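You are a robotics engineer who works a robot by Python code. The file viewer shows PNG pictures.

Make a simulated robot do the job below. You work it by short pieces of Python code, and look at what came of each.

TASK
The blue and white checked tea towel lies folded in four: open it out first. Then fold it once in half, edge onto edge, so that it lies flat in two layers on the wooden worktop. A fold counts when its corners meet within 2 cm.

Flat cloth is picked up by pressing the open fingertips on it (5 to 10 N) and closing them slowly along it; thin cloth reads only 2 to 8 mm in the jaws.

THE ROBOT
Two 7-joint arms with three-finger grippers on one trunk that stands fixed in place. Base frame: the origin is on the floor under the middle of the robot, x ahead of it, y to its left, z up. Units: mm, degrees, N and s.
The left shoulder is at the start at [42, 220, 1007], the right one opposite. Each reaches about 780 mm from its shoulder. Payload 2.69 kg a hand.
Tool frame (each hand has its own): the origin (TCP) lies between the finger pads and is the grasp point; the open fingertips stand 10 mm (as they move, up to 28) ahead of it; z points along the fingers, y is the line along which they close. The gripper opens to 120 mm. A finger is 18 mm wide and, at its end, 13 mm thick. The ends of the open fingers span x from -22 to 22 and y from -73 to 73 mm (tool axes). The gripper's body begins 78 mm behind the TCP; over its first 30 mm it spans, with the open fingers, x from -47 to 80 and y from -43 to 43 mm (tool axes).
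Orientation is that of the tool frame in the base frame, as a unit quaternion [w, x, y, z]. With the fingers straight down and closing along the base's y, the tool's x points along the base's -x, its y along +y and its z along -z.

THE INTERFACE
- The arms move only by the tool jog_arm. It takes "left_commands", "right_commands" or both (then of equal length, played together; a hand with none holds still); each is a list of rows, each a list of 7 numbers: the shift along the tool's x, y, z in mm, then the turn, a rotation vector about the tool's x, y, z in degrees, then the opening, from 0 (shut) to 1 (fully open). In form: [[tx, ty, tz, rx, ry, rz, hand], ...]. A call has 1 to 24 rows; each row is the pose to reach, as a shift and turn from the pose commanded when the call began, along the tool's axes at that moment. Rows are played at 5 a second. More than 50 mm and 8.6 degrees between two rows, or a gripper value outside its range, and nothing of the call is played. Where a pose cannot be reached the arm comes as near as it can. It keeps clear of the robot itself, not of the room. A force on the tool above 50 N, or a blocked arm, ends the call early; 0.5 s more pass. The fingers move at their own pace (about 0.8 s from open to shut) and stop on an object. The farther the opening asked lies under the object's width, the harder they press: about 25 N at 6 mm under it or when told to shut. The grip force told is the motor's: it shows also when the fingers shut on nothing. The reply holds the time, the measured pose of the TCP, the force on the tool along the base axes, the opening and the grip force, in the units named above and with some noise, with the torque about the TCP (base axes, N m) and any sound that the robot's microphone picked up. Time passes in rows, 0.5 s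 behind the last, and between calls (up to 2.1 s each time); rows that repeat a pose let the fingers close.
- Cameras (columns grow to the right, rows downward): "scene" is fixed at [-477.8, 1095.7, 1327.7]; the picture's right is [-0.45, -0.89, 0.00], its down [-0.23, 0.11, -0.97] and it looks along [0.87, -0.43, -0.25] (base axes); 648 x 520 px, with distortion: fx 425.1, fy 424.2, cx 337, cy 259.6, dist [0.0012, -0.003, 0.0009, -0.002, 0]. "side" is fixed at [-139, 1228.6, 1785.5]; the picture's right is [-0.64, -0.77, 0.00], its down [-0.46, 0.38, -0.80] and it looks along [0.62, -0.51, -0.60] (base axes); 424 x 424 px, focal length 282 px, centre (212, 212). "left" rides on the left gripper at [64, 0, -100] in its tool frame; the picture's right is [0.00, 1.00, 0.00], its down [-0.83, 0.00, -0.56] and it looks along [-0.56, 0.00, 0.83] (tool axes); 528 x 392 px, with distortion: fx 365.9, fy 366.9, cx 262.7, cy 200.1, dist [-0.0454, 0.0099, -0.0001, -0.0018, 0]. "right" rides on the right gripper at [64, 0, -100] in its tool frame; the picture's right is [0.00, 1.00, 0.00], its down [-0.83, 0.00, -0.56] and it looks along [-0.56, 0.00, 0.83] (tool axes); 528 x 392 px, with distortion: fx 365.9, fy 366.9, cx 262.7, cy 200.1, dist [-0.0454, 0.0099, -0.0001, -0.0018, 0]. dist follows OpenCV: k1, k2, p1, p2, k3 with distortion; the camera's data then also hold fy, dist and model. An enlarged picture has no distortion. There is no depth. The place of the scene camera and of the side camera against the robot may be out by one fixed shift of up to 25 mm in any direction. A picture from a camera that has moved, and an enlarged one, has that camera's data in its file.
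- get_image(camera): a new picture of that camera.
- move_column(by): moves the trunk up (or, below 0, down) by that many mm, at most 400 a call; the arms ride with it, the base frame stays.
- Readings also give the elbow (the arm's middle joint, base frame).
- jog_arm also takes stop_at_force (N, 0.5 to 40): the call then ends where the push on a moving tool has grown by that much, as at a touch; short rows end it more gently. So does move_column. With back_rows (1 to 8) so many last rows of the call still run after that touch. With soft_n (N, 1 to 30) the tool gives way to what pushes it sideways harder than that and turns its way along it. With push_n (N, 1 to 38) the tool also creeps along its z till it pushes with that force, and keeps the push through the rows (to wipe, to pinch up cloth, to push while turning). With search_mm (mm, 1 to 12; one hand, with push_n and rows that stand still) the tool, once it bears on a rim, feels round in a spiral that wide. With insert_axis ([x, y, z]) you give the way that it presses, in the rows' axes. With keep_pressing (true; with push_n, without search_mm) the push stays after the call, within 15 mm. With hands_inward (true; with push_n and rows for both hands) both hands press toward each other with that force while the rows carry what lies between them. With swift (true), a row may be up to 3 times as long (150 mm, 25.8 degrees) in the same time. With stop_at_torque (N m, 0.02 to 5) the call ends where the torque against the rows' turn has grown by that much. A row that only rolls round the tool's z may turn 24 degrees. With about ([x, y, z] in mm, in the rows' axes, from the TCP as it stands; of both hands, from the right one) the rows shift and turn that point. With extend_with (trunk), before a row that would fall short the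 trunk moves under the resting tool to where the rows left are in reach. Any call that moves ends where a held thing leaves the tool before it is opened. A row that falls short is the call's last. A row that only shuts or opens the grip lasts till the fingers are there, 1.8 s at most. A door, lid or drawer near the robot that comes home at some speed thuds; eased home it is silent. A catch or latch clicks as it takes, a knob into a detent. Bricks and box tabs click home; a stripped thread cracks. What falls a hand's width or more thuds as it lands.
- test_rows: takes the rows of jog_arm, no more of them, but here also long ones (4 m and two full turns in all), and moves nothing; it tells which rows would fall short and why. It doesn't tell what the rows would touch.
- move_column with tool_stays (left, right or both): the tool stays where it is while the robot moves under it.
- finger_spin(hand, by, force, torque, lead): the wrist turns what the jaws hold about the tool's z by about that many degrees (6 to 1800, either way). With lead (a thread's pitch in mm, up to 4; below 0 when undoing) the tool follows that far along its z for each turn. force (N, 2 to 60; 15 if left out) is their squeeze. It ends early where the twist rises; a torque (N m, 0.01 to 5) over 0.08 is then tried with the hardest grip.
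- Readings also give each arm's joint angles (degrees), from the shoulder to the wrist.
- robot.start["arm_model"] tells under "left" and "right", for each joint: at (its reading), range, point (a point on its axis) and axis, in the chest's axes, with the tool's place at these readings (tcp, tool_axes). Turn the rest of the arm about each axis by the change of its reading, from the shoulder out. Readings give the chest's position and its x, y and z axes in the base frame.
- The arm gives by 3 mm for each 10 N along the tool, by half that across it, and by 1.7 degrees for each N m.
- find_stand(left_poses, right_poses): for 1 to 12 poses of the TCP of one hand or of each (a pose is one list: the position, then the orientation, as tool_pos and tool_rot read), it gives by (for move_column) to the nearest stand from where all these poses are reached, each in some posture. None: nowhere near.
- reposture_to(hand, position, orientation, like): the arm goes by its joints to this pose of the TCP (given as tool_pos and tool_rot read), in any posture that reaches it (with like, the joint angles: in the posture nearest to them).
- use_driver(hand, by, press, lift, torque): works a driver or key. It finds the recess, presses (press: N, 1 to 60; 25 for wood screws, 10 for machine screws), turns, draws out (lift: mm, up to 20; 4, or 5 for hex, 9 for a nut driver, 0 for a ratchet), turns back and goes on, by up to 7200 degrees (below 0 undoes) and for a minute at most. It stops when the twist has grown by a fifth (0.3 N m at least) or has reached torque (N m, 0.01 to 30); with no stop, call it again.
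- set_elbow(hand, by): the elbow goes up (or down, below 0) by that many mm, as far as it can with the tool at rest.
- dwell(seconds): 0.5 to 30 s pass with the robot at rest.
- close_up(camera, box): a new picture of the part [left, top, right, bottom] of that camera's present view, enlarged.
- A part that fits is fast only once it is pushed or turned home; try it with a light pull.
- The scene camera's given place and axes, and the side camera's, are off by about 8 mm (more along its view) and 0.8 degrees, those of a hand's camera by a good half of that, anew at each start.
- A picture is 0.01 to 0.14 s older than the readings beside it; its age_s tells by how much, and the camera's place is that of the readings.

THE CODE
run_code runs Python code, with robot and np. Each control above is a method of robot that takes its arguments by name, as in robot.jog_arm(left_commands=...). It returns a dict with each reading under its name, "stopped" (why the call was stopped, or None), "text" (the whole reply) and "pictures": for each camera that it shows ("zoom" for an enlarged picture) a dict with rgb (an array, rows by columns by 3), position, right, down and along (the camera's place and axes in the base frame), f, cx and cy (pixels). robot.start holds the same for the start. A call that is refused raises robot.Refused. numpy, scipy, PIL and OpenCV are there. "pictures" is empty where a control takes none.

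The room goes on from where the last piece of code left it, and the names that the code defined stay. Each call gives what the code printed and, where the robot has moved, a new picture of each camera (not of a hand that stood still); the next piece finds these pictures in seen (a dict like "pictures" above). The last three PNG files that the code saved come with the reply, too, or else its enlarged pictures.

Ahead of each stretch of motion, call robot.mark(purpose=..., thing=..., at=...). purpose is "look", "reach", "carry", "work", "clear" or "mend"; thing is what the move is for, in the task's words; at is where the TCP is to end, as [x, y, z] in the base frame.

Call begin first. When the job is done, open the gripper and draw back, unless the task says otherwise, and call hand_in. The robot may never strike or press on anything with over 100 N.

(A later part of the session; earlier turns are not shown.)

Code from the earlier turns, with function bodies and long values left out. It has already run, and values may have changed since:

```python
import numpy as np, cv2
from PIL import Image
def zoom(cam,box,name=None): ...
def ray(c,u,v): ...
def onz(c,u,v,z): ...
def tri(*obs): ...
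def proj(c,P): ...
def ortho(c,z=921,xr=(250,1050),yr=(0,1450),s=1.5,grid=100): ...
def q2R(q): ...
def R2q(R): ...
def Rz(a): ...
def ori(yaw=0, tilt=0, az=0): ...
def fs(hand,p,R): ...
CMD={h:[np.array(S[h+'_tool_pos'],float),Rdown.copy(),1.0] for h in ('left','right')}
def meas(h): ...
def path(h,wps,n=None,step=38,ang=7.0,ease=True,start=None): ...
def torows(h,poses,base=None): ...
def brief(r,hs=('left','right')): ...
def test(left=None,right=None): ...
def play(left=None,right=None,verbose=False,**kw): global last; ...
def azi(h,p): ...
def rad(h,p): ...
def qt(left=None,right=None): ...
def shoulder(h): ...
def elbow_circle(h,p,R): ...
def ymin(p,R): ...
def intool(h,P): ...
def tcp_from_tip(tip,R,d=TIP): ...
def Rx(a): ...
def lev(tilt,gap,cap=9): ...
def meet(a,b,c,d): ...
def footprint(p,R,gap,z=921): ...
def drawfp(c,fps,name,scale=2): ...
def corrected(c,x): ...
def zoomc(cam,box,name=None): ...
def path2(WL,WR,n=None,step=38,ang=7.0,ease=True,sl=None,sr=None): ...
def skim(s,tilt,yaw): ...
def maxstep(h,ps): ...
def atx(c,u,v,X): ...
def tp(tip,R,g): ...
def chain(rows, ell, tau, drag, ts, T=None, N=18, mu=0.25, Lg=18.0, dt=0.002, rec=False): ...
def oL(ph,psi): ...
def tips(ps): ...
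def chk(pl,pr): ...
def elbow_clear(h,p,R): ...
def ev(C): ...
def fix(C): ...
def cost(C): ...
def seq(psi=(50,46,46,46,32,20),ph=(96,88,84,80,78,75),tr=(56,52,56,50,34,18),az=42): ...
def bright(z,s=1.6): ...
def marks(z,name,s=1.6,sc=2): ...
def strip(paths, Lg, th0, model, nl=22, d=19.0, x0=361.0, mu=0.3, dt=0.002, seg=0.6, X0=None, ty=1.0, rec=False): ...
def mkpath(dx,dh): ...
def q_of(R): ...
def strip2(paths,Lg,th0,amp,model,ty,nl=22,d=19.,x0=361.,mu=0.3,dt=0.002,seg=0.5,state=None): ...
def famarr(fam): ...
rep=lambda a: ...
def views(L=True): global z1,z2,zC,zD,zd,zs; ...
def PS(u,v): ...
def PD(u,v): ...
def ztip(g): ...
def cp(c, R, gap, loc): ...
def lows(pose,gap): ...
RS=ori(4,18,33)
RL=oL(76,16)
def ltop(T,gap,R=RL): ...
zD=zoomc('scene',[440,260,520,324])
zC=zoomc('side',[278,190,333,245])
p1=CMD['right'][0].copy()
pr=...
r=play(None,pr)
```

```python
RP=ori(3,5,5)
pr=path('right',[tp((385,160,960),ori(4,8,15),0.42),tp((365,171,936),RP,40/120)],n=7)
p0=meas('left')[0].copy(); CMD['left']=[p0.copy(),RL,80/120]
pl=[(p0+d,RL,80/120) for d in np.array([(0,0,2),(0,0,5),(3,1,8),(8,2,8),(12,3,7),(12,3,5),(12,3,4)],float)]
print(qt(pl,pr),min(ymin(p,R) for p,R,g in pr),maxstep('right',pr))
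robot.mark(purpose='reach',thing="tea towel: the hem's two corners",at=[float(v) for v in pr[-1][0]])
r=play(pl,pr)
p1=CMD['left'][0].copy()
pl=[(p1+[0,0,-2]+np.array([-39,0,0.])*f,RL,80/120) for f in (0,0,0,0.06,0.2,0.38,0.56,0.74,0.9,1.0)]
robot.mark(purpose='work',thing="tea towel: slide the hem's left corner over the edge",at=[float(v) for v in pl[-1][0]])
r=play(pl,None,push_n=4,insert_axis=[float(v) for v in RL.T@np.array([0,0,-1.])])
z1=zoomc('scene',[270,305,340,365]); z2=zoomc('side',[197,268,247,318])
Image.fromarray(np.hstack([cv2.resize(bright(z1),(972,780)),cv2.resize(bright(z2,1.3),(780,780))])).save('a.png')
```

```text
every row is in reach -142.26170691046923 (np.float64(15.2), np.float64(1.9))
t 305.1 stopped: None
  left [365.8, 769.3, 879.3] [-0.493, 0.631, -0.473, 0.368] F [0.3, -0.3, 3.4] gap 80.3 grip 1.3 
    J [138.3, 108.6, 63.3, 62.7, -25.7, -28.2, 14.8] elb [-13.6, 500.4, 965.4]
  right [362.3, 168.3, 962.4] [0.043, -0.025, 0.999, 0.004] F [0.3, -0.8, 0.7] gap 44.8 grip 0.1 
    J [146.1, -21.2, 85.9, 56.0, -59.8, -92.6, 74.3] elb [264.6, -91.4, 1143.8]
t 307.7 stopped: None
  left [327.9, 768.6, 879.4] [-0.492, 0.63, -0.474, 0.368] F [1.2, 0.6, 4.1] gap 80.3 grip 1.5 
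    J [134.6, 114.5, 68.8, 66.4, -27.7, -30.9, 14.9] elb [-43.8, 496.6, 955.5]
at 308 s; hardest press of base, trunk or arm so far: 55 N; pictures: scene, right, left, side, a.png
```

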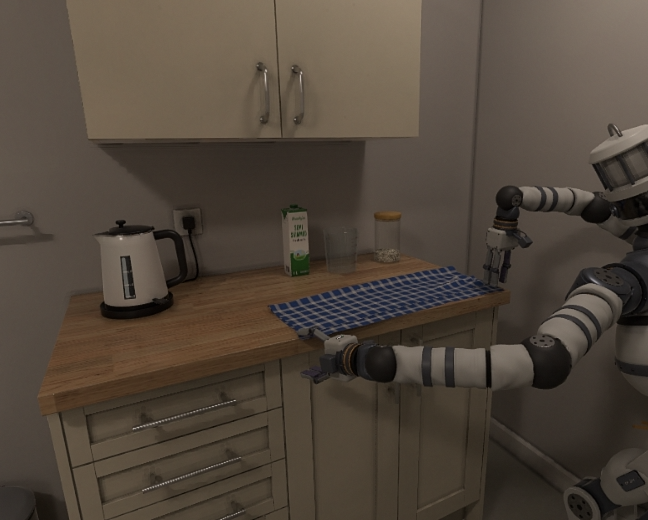

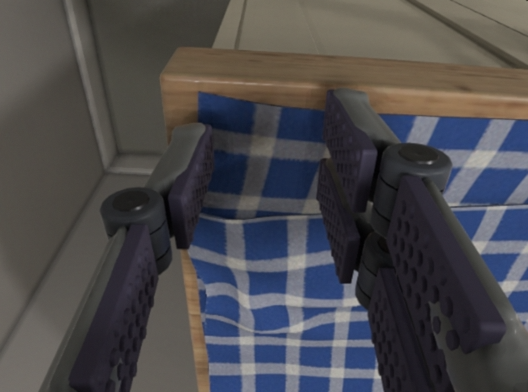

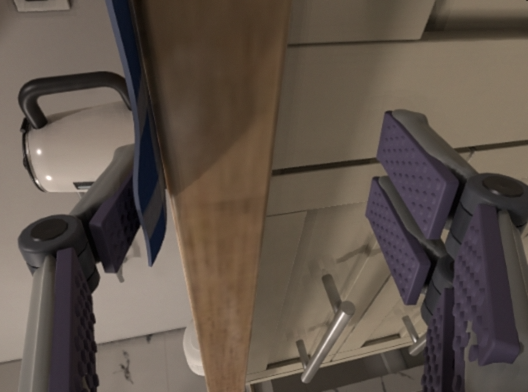

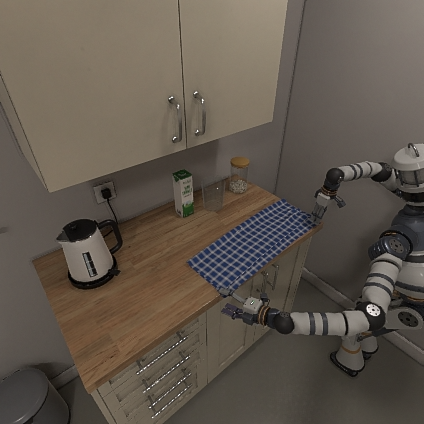

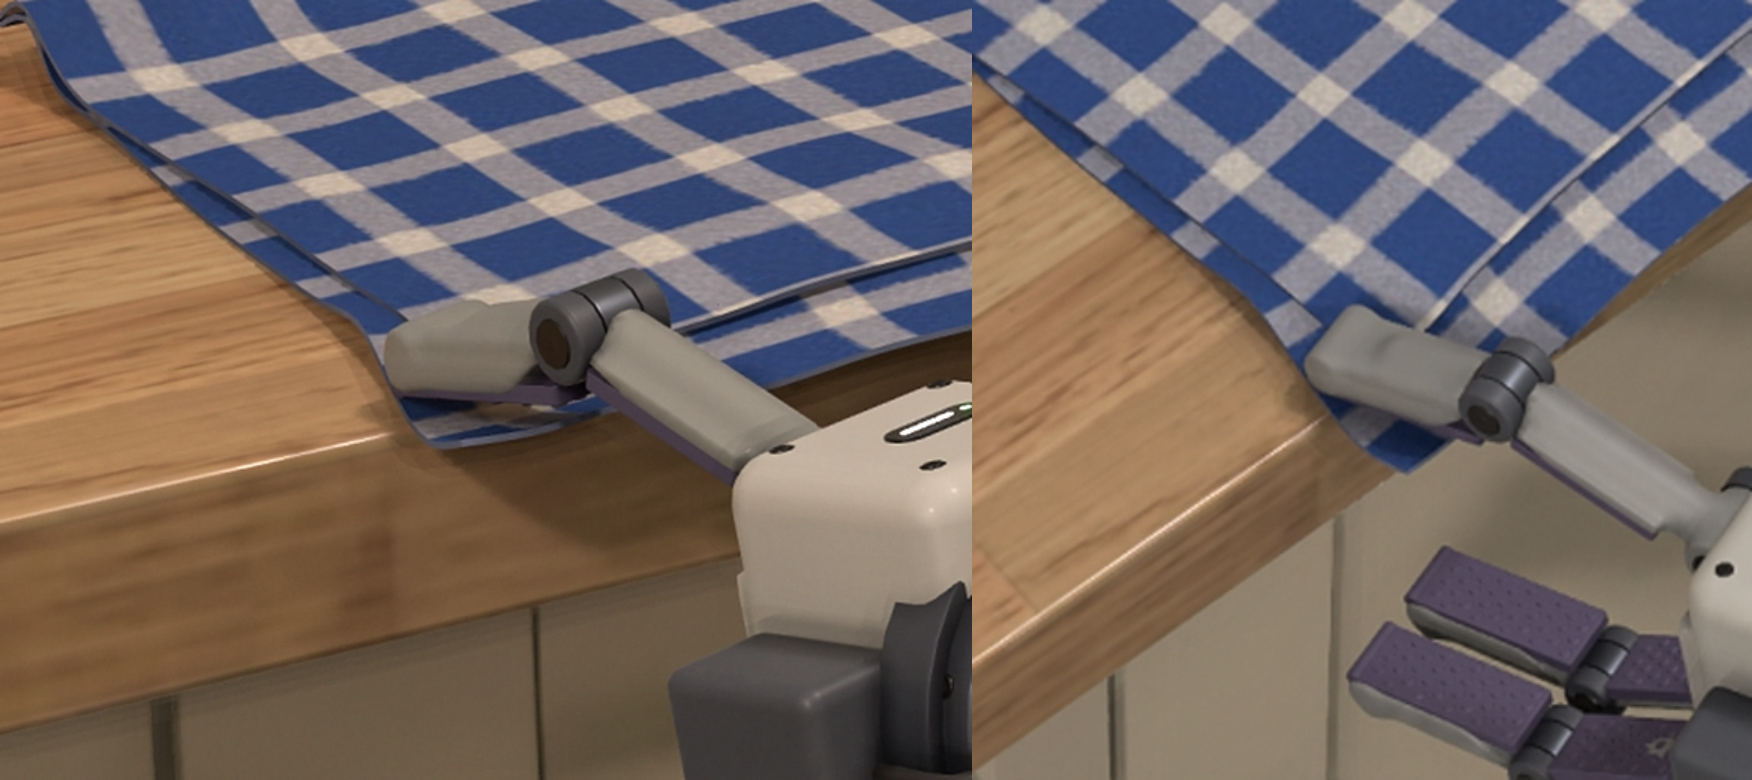

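```python
print('hem corner',tri((z1,*PS(438,447)),(z2,*PD(1408,474))),'pad front-left',tri((z1,*PS(394,390)),(z2,*PD(1315,392))))
p,R=meas('left'); print('model pad front-left',(p+R@np.array([-9,-40,ztip(80)])).round(1))
print('lower left tip',onz(z2,*PD(1350,680),850).round(1),(p+R@np.array([-22,40,ztip(80)])).round(1))
print('front face lower edge',atx(z1,*PS(300,657),345),atx(z2,*PD(1200,605),345), 'edge',onz(z1,*PS(350,442),919).round(1),onz(z2,*PD(1290,442),919).round(1))
Rr=robot.get_image(camera='right')['pictures']['right']; p,R=meas('right')
im=ortho(Rr,z=913,xr=(320,430),yr=(110,240),s=0.2,grid=10)
for q in footprint(p,R,40,z=913): cv2.polylines(im,[np.c_[(240-q[:,1])/0.2,(430-q[:,0])/0.2].astype(np.int32)],True,(255,0,0),2)
Image.fromarray(im).save('b.png')
zD=zoomc('scene',[470,265,520,305]); zC=zoomc('side',[298,203,333,238])
Image.fromarray(np.hstack([cv2.resize(bright(zD),(972,780)),cv2.resize(bright(zC,1.3),(780,780))])).save('a.png')
```

```text
hem corner (array([316.4, 787.9, 929.1]), [1.6, 1.6]) pad front-left (array([350. , 784.7, 924.1]), [0.5, 0.5])
model pad front-left [353.9 785.4 913.2]
lower left tip [323.9 795.5 850. ] [331.5 792.7 835.7]
front face lower edge [345.  805.4 881.3] [345.  824.3 882.8] edge [344.9 794.5 919. ] [345.9 796.3 919. ]
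at 308 s; hardest press of base, trunk or arm so far: 55 N; pictures: b.png, a.png
```

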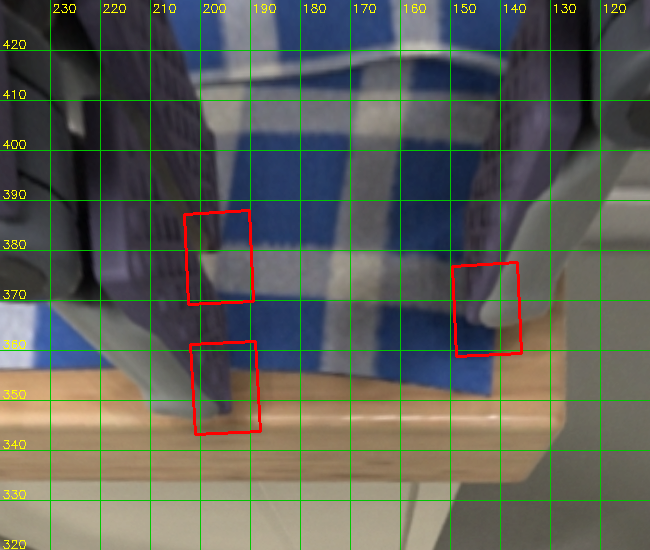

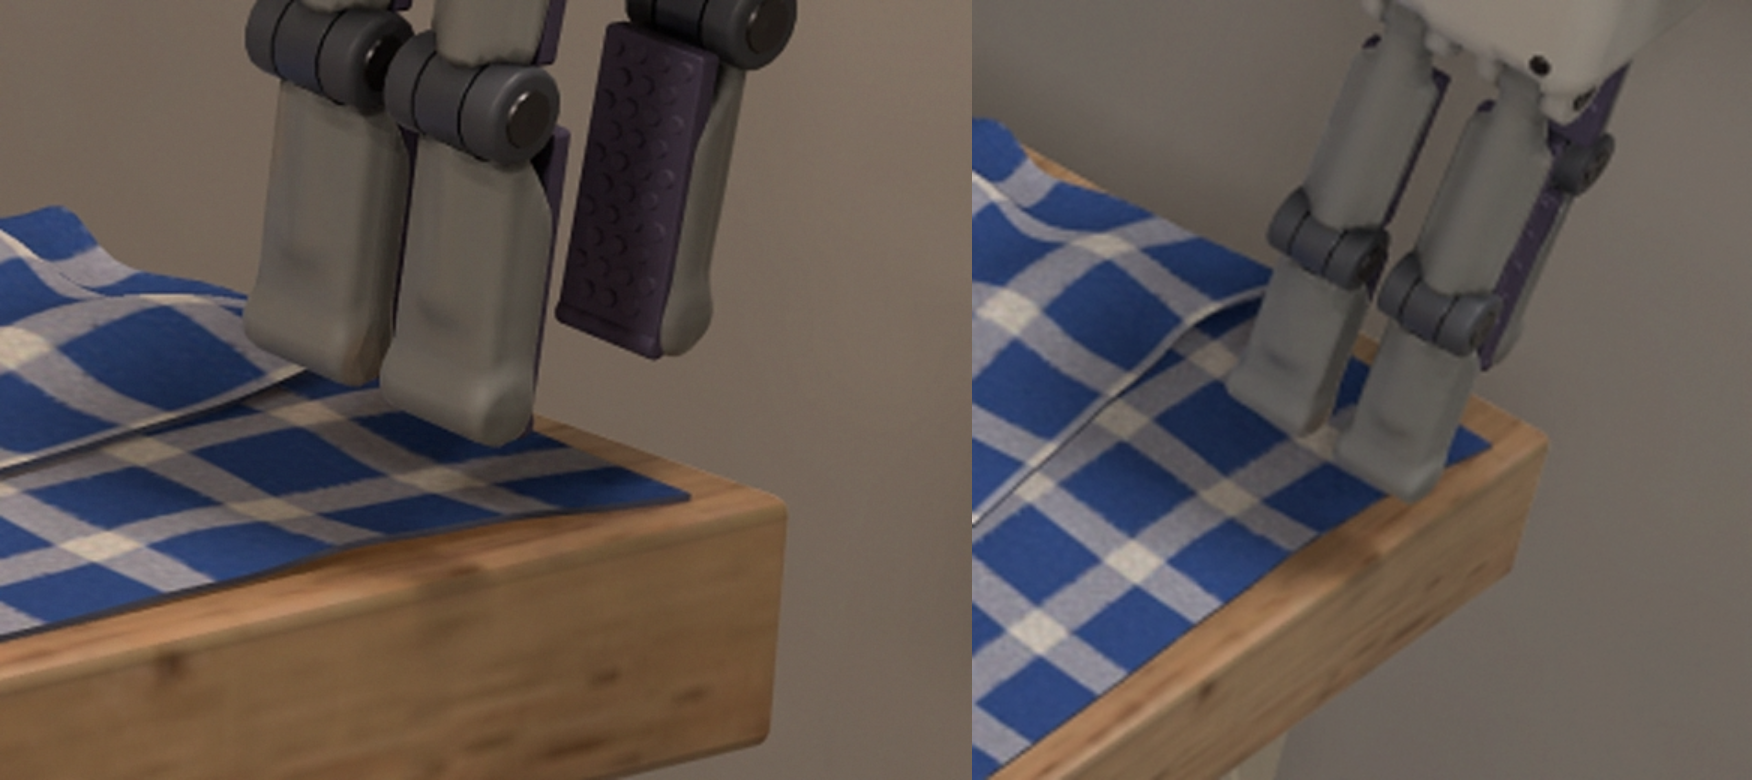

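```python
RG=oL(88,8)
pl=[ltop((352,777,918),80,oL(78,15)),ltop((345,776,923),68,oL(81,13)),ltop((341,775,925),50,oL(85,10.5)),ltop((341,774.5,927),34,oL(87.5,8.5)),ltop((342,774,927),30,RG),ltop((342.5,774,927),30,RG)]
for p,R,g in pl:
    q=np.array([p+R@np.array([x,y,ztip(g*120)]) for x in (-22,22) for y in (g*60,g*60+13)]); print(p.round(),'lower tips x',q[:,0].max().round(1),'z',q[:,2].min().round(),q[:,2].max().round(),'elbow',round(elbow_clear('left',p,R)))
t=qt(pl,None); print(t,maxstep('left',pl)); assert 'every' in t
robot.mark(purpose='reach',thing="tea towel: the hem's left corner",at=[float(v) for v in pl[-1][0]])
r=play(pl,None)
z1=zoomc('scene',[280,315,335,362]); z2=zoomc('side',[203,272,243,312])
Image.fromarray(np.hstack([cv2.resize(bright(z1),(972,780)),cv2.resize(bright(z2,1.3),(780,780))])).save('a.png')
```

```text
[325. 770. 883.] lower tips x 341.6 z 827.0 840.0 elbow 148
[318. 770. 893.] lower tips x 339.6 z 843.0 856.0 elbow 158
[314. 770. 902.] lower tips x 340.7 z 862.0 875.0 elbow 172
[314. 771. 911.] lower tips x 342.8 z 880.0 893.0 elbow 182
[315. 770. 913.] lower tips x 344.0 z 884.0 897.0 elbow 184
[316. 770. 913.] lower tips x 344.5 z 884.0 897.0 elbow 184
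every row is in reach (np.float64(11.9), np.float64(4.7))
t 309.4 stopped: None
  left [313.8, 771.8, 910.0] [-0.522, 0.548, -0.472, 0.453] F [0.6, -0.2, 0.4] gap 30.2 grip 0.0 
    J [151.3, 113.8, 63.9, 51.9, -19.7, -49.8, 0.6] elb [-24.1, 497.1, 933.6]
at 309 s; hardest press of base, trunk or arm so far: 55 N; pictures: scene, left, side, a.png
```

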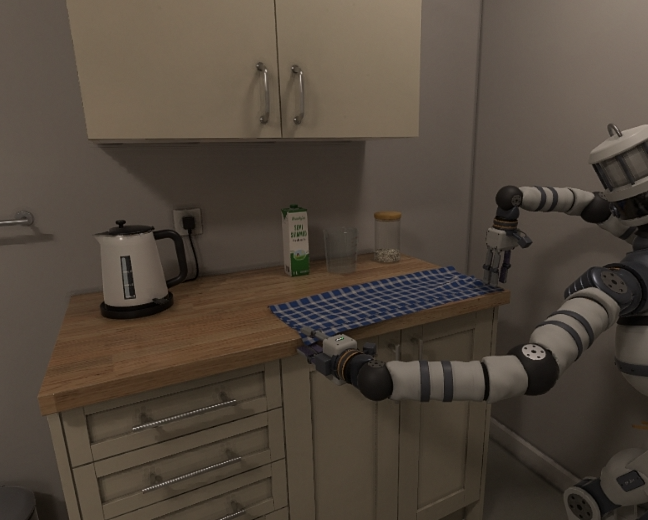

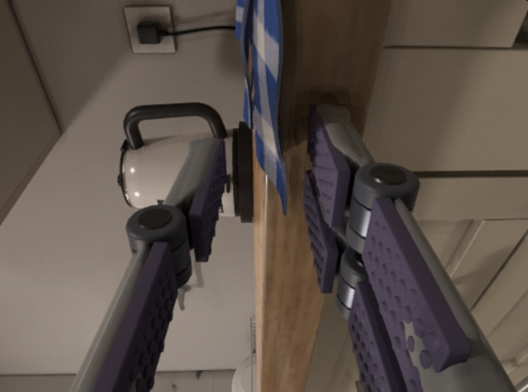

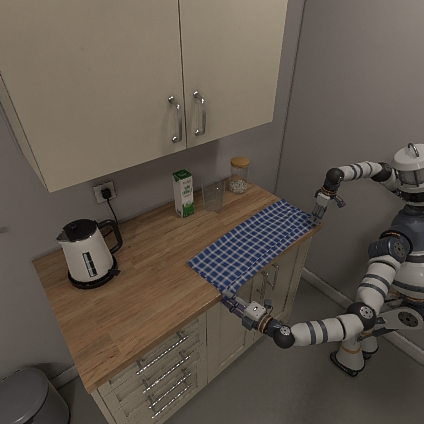

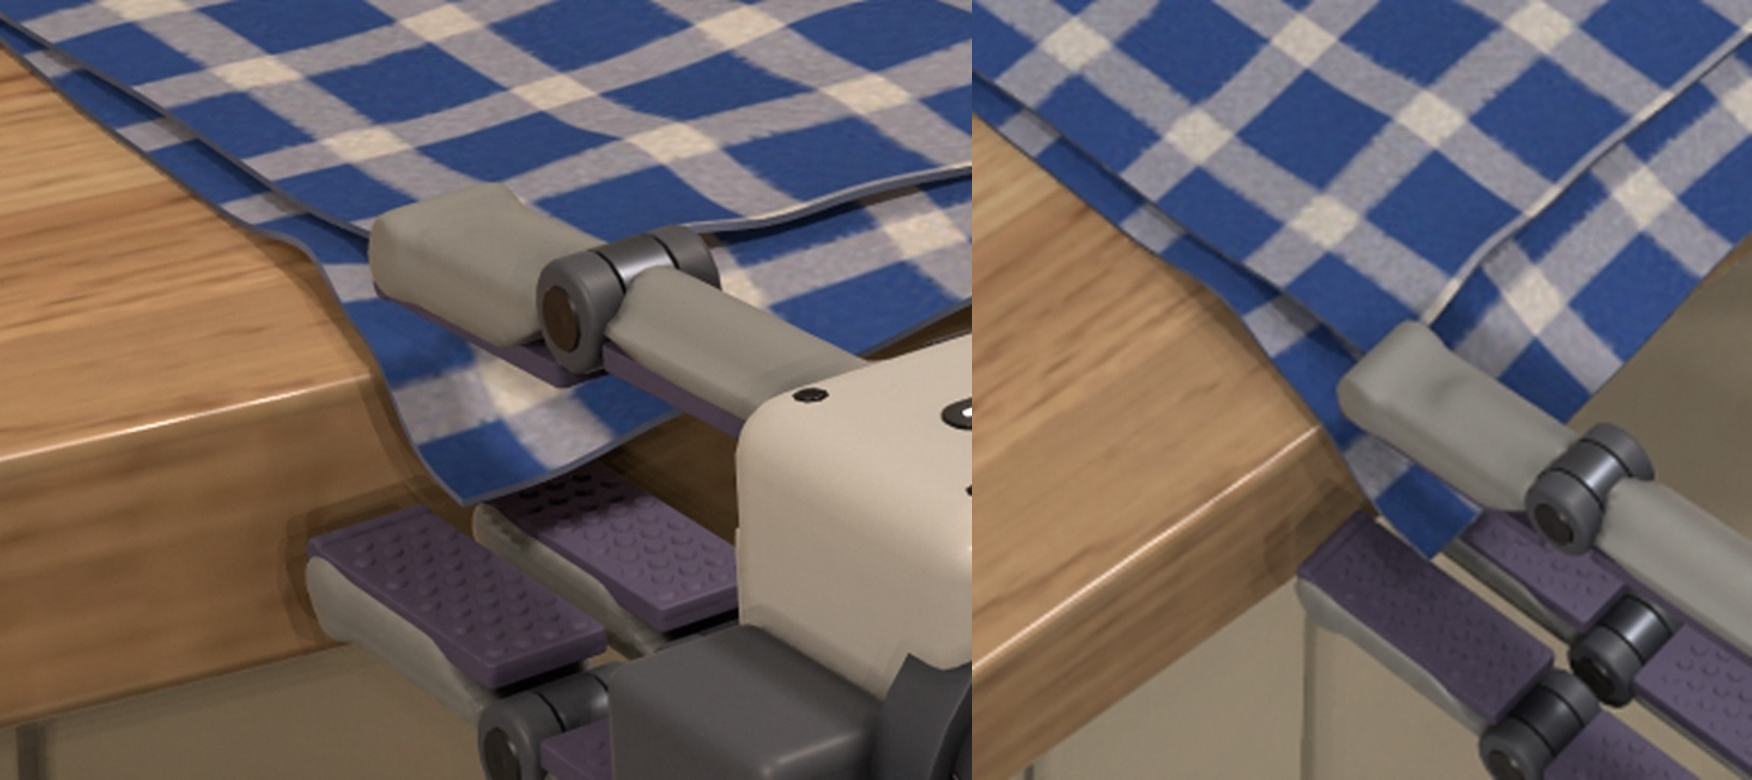

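```python
print('corner',tri((z1,*PS(464,503)),(z2,*PD(1432,558))))
print('lower-left pad tip outer',tri((z1,*PS(308,543)),(z2,*PD(1300,572))),'inner',tri((z1,*PS(418,507)),(z2,*PD(1363,511))))
print('top pad tip left',tri((z1,*PS(377,292)),(z2,*PD(1345,415))))
print('edge at cloth',onz(z1,*PS(375,378),919).round(1),onz(z2,*PD(1318,432),919).round(1))
p,R=meas('left'); print([(p+R@np.array([x,15,26.])).round(1) for x in (-22,-4)],CMD['left'][0])
```

```text
corner (array([314. , 779.8, 913.3]), [0.1, 0.1])
lower-left pad tip outer (array([332.8, 795.1, 903. ]), [0.5, 0.5]) inner (array([335.3, 777.9, 903.3]), [0.0, 0.0])
top pad tip left (array([336. , 782.3, 935.1]), [0.2, 0.2])
edge at cloth [344.  779.8 919. ] [345.4 780.7 919. ]
[array([335.7, 797.2, 893.8]), array([338.3, 779.4, 893.8])] [315.91343602 770.26350211 912.92840425]
at 309 s; hardest press of base, trunk or arm so far: 55 N; pictures: none, as the robot has not moved
```

```python
p0=CMD['left'][0].copy()+[0,-7,0]
pl=[(p0,RG,0.25),(p0,RG,0.17),(p0,RG,0.09),(p0,RG,0.0),(p0,RG,0.0),(p0,RG,0.0)]
r=play(pl,None)
z1=zoomc('scene',[280,315,335,362]); z2=zoomc('side',[203,272,243,312])
Image.fromarray(np.hstack([cv2.resize(bright(z1),(972,780)),cv2.resize(bright(z2,1.3),(780,780))])).save('a.png')
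for t in (5,6,7):
    R=ori(3,t,5); print(t,qt(None,[tp((371,172,930),R,1/3),tp((371,172,912),R,1/3)])[:100])
```

```text
t 311.4 stopped: None
  left [313.3, 764.3, 911.1] [-0.524, 0.547, -0.47, 0.453] F [-0.3, 1.4, 2.0] gap 2.1 grip 24.5 
    J [149.9, 115.5, 65.3, 55.8, -20.2, -47.7, 1.3] elb [-28.8, 495.5, 931.2]
5 every row is in reach
6 every row is in reach
7 every row is in reach
at 311 s; hardest press of base, trunk or arm so far: 55 N; pictures: scene, left, side, a.png
```

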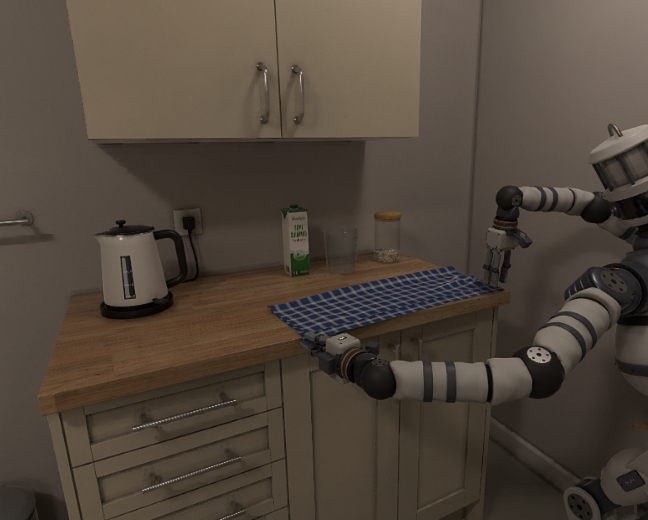

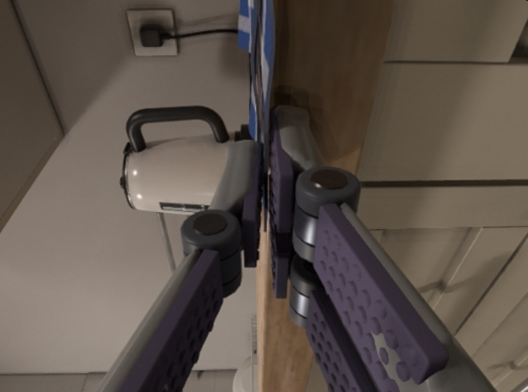

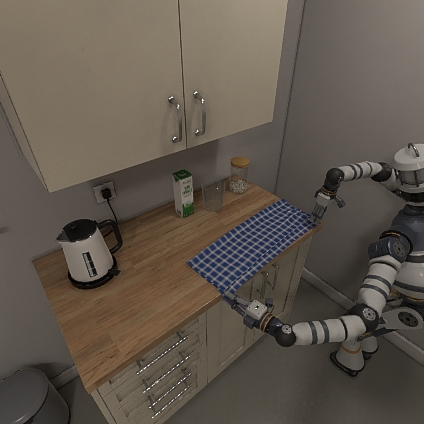

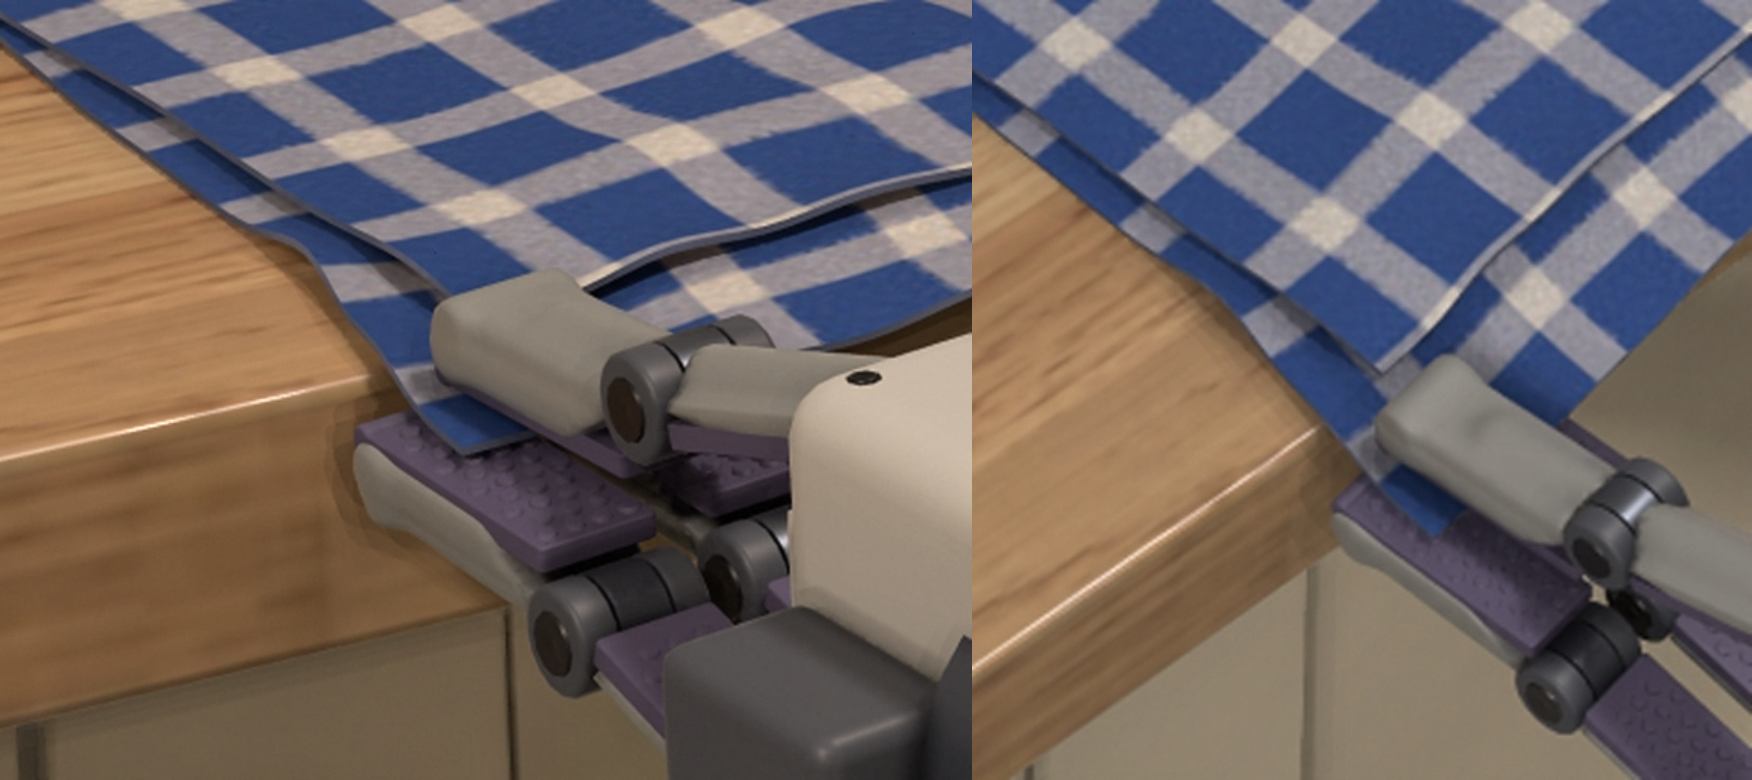

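```python
p0=CMD['left'][0].copy()
pl=[(p0+np.array([-4,-18,12.])*f,RG,0) for f in (0.15,0.45,0.8,1.0)]
RP=ori(3,5,5); g0=40/120
pr=[tp((366,171,931),RP,g0),tp((369,172,925),RP,g0),tp((371,172.5,920),RP,g0),tp((371,172.5,918),RP,g0)]
assert 'every' in qt(pl,pr)
robot.mark(purpose='reach',thing="tea towel: pinch the hem's right corner",at=[369.,172.,940.])
r=play(pl,pr)
p1=CMD['right'][0].copy()
pr=[(p1,RP,g) for g in (g0,g0,g0,g0,0.28,0.23,0.18,0.125,0.07,0,0,0)]
r=play(None,pr,push_n=6)
zD=zoomc('scene',[470,265,520,305]); zC=zoomc('side',[298,203,333,238])
Image.fromarray(np.hstack([cv2.resize(bright(zD),(972,780)),cv2.resize(bright(zC,1.3),(780,780))])).save('a.png')
zoom('right',[160,30,380,260],'b.png');
```

```text
Traceback (most recent call last):
  File "code169", line 5, in <module>
    assert 'every' in qt(pl,pr)
           ^^^^^^^^^^^^^^^^^^^^
AssertionError
at 311 s; hardest press of base, trunk or arm so far: 55 N; pictures: scene, side
```

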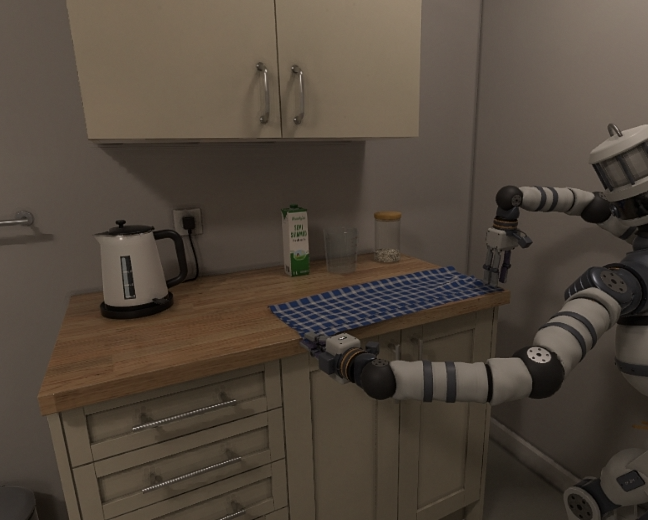

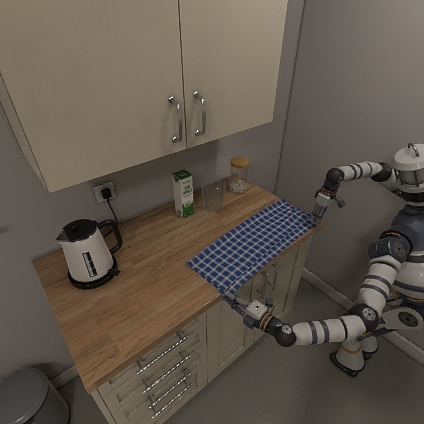

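```python
print(qt(pl,pr))
for yaw,t,az in ((3,6,5),(3,7,5),(5,6,10),(6,6,14),(5,7,10)):
    R=ori(yaw,t,az)
    pr=[tp((366,171,931),R,g0),tp((369,172,925),R,g0),tp((370,172,920),R,g0),tp((370,172,918),R,g0),tp((371,172,912),R,g0)]
    print(yaw,t,az,qt(pl+[pl[-1]],pr)[:160])
```

```text
right hand would fall short: row 2, 3, 4 (row 2: the arm would meet the robot's body; short by 6.0 mm and 0.0 degrees; the last pose is in reach with the trunk moved by -50.0 mm; with extend_with the robot looks for a place from which the rows are in reach)
3 6 5 every row is in reach
3 7 5 every row is in reach
5 6 10 every row is in reach
6 6 14 every row is in reach
5 7 10 every row is in reach
at 311 s; hardest press of base, trunk or arm so far: 55 N; pictures: scene, side
```

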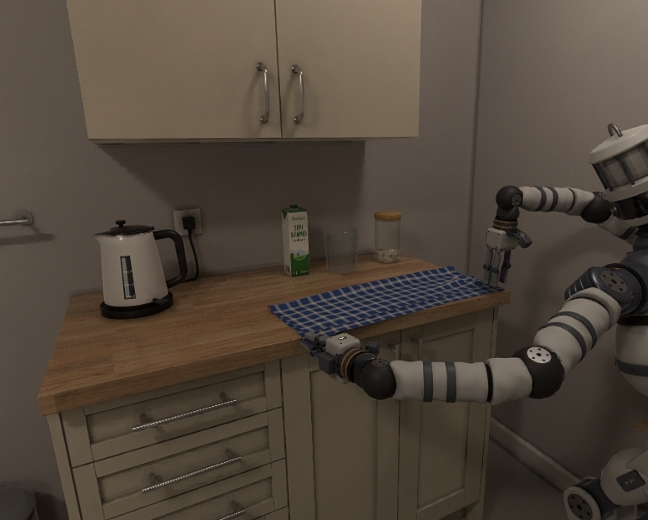

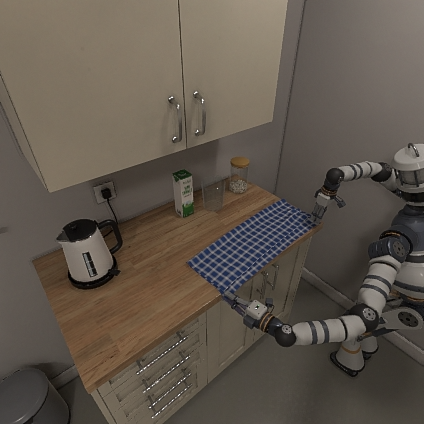

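```python
RP=ori(5,6,10)
pr=[tp((366,171,931),RP,g0),tp((369,172,925),RP,g0),tp((370,172,920),RP,g0),tp((370,172,918),RP,g0)]
assert 'every' in qt(pl,pr)
robot.mark(purpose='reach',thing="tea towel: pinch the hem's right corner",at=[368.,172.,940.])
r=play(pl,pr)
p1=CMD['right'][0].copy()
pr=[(p1,RP,g) for g in (g0,g0,g0,g0,0.28,0.23,0.18,0.125,0.07,0,0,0)]
r=play(None,pr,push_n=6)
zD=zoomc('scene',[470,265,520,305]); zC=zoomc('side',[298,203,333,238])
Image.fromarray(np.hstack([cv2.resize(bright(zD),(972,780)),cv2.resize(bright(zC,1.3),(780,780))])).save('a.png')
zoom('right',[160,30,380,260],'b.png');
```

```text
t 312.6 stopped: None
  left [310.8, 745.2, 922.3] [-0.524, 0.547, -0.471, 0.452] F [0.4, -0.1, -0.7] gap 2.1 grip 24.8 
    J [143.8, 119.6, 70.9, 66.3, -22.3, -42.7, 5.2] elb [-55.3, 489.5, 933.2]
  right [367.5, 169.1, 941.9] [0.051, -0.043, 0.998, 0.01] F [0.0, -0.9, 0.5] gap 39.3 grip 0.1 
    J [144.7, -19.9, 84.3, 59.9, -61.1, -88.8, 73.9] elb [267.0, -94.7, 1140.4]
t 321.8 stopped: None
  right [367.1, 169.0, 937.9] [0.051, -0.044, 0.998, 0.008] F [0.1, 1.0, 6.0] gap 2.3 grip 22.1 
    J [144.7, -20.1, 83.5, 60.1, -60.8, -88.1, 73.6] elb [268.9, -93.0, 1142.6]
at 322 s; hardest press of base, trunk or arm so far: 55 N; pictures: scene, right, left, side, a.png, b.png
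```

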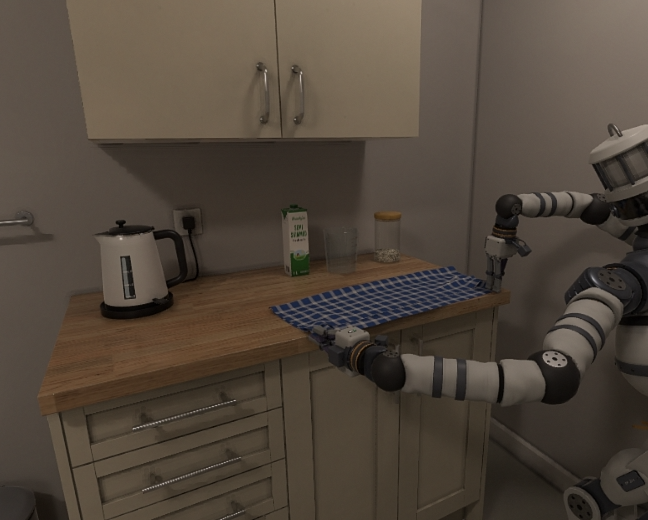

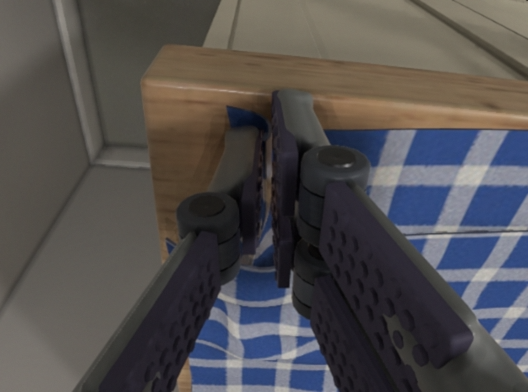

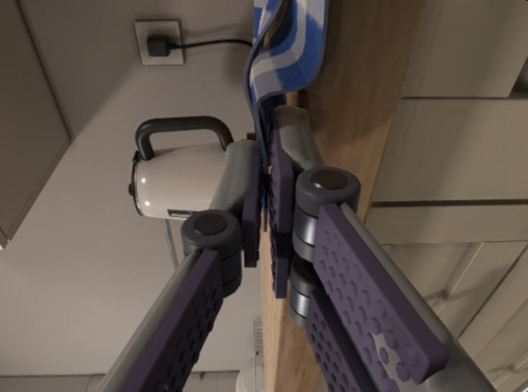

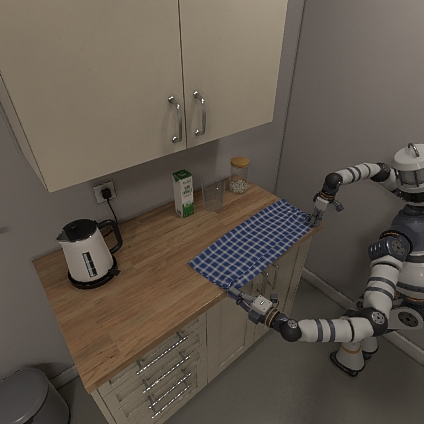

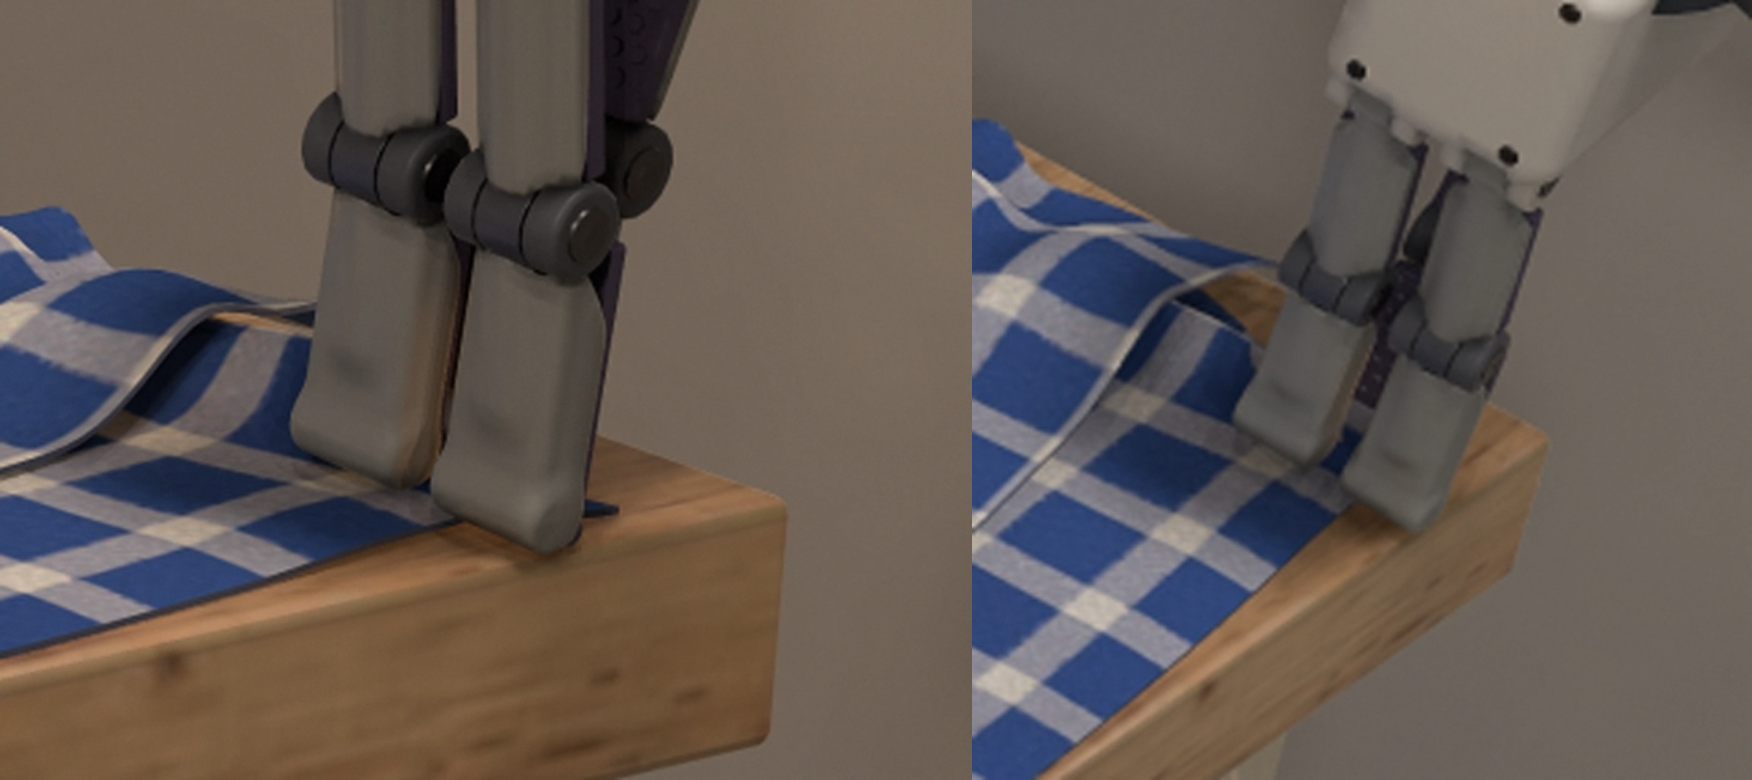

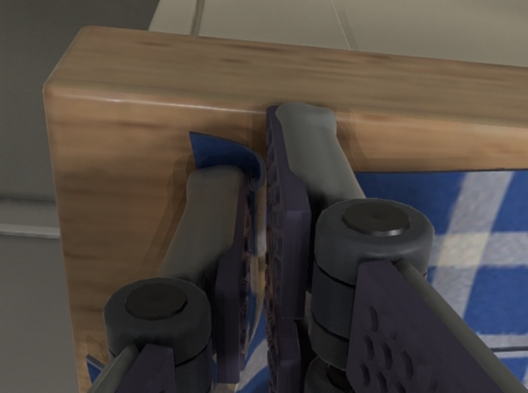

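```python
CMD['right']=[meas('right')[0].copy(),RP,0.]
WL=[tp((338,756,965),oL(86,11),0),tp((342,764,1030),oL(84,18),0)]
WR=[tp((368,175,948),ori(6,10,25),0),tp((366,182,1010),ori(8,22,35),0)]
pl,pr=path2(WL,WR,n=7)
if chk(pl,pr):
    robot.mark(purpose='work',thing='tea towel: lift it by the hem corners',at=[float(v) for v in pl[-1][0]])
    r=play(pl,pr)
    zs=zoomc('scene',[260,200,530,380],'a.png'); zoom('right',[130,0,400,260],'b.png')
    print('span now',np.linalg.norm(tips(pl)[-1]-tips(pr)[-1]))
    WL=[tp((345,770,1235),oL(88,32),0),tp((338,772,1368),oL(96,38),0)]
    for t in (56,58,60,62):
        WR=[tp((360,187,1210),ori(12,47,42),0),tp((333,190,1342),ori(15,t,45),0)]
        pl,pr=path2(WL,WR,n=14); chk(pl,pr)
```

```text
n 7 every row is in reach | ymin -134 | span 581.0 583.0 | steps (np.float64(21.0), np.float64(2.3)) (np.float64(19.1), np.float64(3.9))
t 323.7 stopped: None
  left [317.5, 756.7, 1031.6] [-0.543, 0.603, -0.435, 0.391] F [0.1, -0.8, -0.3] gap 2.1 grip 24.8 
    J [111.2, 118.3, 101.3, 76.5, -34.5, -28.2, 33.6] elb [-71.1, 489.4, 1011.7]
  right [359.7, 176.5, 1033.0] [0.162, -0.068, 0.979, 0.099] F [-0.2, -0.9, 0.3] gap 2.3 grip 22.1 
    J [156.4, -11.5, 90.0, 71.1, -63.3, -80.8, 77.3] elb [246.0, -133.1, 1193.3]
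span now 582.8378848359122
n 14 right hand would fall short: row 13, 14 (row 13: joint 1, 3 at its end (1 is at the shoulder); short by 10.0 mm and 0.0 degrees; the last pose is in reach with the trunk moved by 50.0 mm; with extend_with the robot looks for a place from which the rows are in reach) | ymin -171 | span 583.0 584.0 | steps (np.float64(27.7), np.float64(2.1)) (np.float64(27.8), np.float64(3.4))
n 14 right hand would fall short: row 14 (row 14: joint 1, 3 at its end (1 is at the shoulder); short by 8.0 mm and 0.0 degrees; the last pose is in reach with the trunk moved by 50.0 mm; with extend_with the robot looks for a place from which the rows are in reach) | ymin -171 | span 583.0 584.0 | steps (np.float64(27.6), np.float64(2.1)) (np.float64(27.8), np.float64(3.4))
n 14 every row is in reach | ymin -171 | span 583.0 584.0 | steps (np.float64(27.4), np.float64(2.1)) (np.float64(27.7), np.float64(3.4))
n 14 every row is in reach | ymin -171 | span 583.0 584.0 | steps (np.float64(27.3), np.float64(2.1)) (np.float64(27.7), np.float64(3.4))
at 324 s; hardest press of base, trunk or arm so far: 55 N; pictures: scene, right, left, side, a.png, b.png
```

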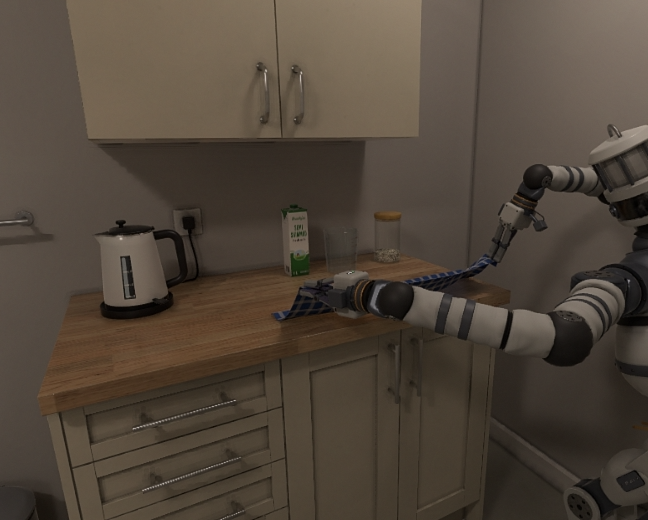

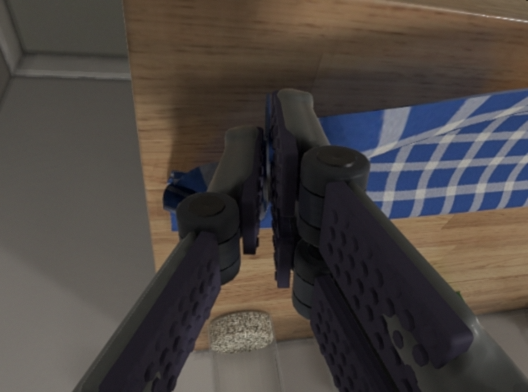

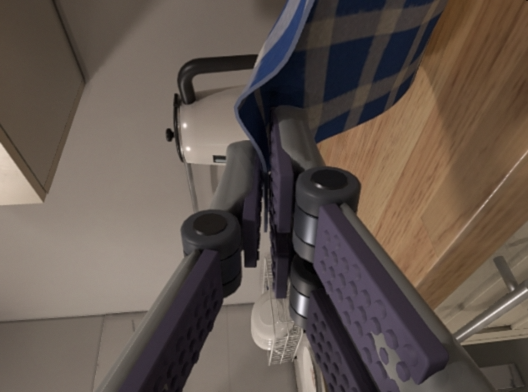

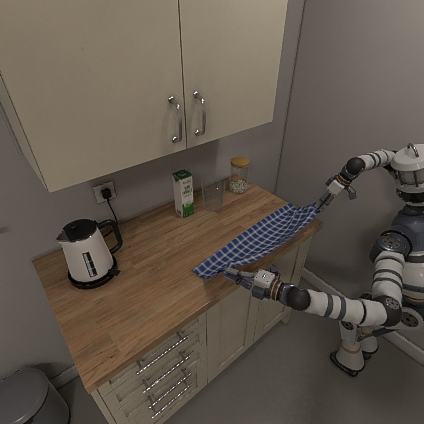

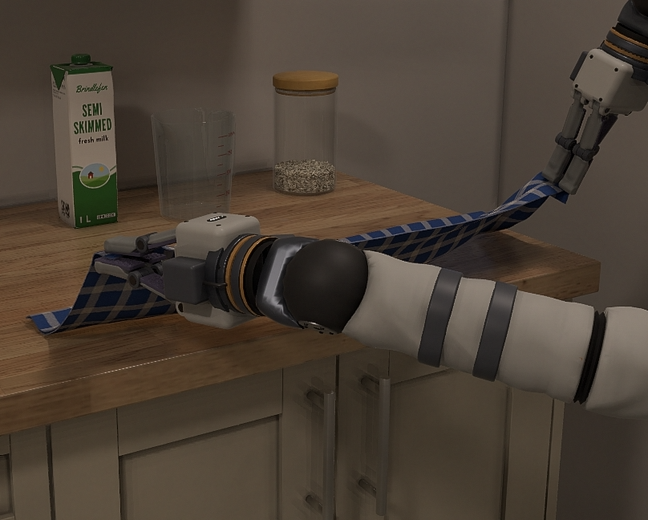

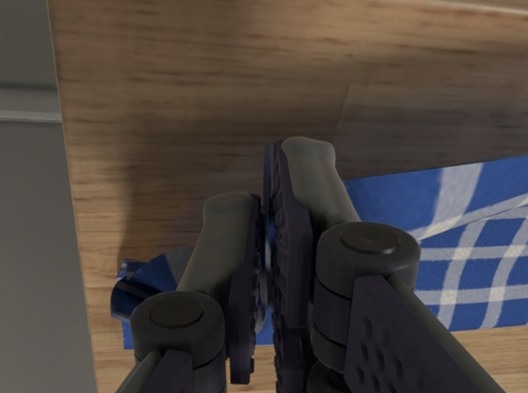

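```python
WL=[tp((345,773,1235),oL(88,32),0),tp((338,777,1368),oL(96,38),0)]
WR=[tp((360,184,1210),ori(12,47,42),0),tp((333,185,1342),ori(15,60,45),0)]
pl,pr=path2(WL,WR,n=13)
if chk(pl,pr):
    robot.mark(purpose='work',thing='tea towel: lift it until it hangs free',at=[float(v) for v in pl[-1][0]])
    r=play(pl,pr)
```

```text
n 13 every row is in reach | ymin -174 | span 583.0 593.0 | steps (np.float64(29.9), np.float64(2.3)) (np.float64(30.1), np.float64(3.7))
t 327.0 stopped: None
  left [318.6, 761.7, 1364.5] [0.668, -0.602, 0.293, -0.325] F [0.1, -1.2, 0.2] gap 2.1 grip 25.0 
    J [34.4, 139.5, 147.8, 44.8, -0.8, -24.1, 50.3] elb [26.0, 419.3, 1213.5]
  right [318.5, 168.0, 1355.0] [0.398, -0.111, 0.858, 0.306] F [-0.5, 1.9, -0.1] gap 2.3 grip 21.5 
    J [169.8, -15.8, 139.4, 40.2, -102.2, -93.4, 59.1] elb [177.1, -119.3, 1244.3]
at 327 s; hardest press of base, trunk or arm so far: 55 N; pictures: scene, right, left, side
```

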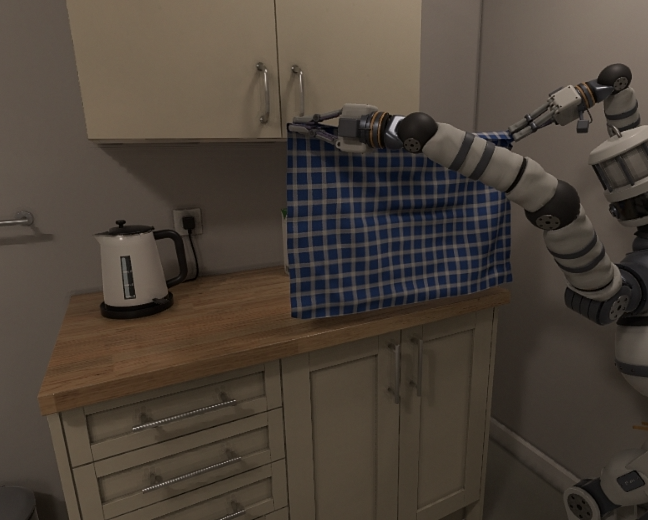

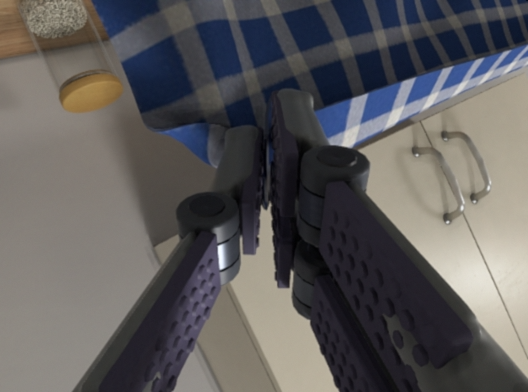

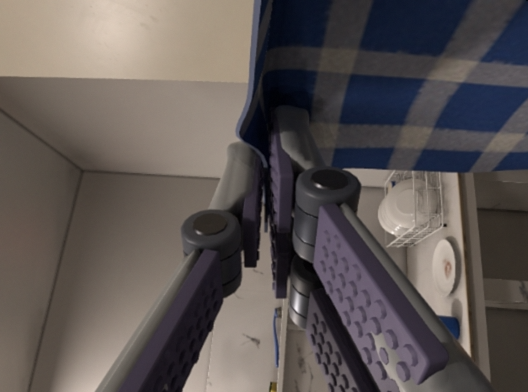

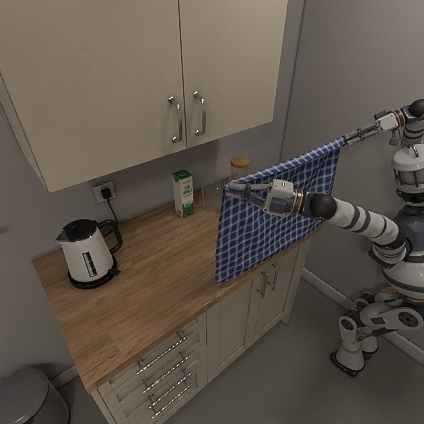

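```python
zs=zoomc('scene',[270,100,550,350]); zd=zoomc('side',[205,130,375,305])
Image.fromarray(cv2.resize(bright(zs),(1296,1040))).save('a.png'); Image.fromarray(cv2.resize(bright(zd,1.3),(848,848))).save('b.png')
```

```text
at 329 s; hardest press of base, trunk or arm so far: 55 N; pictures: a.png, b.png
```

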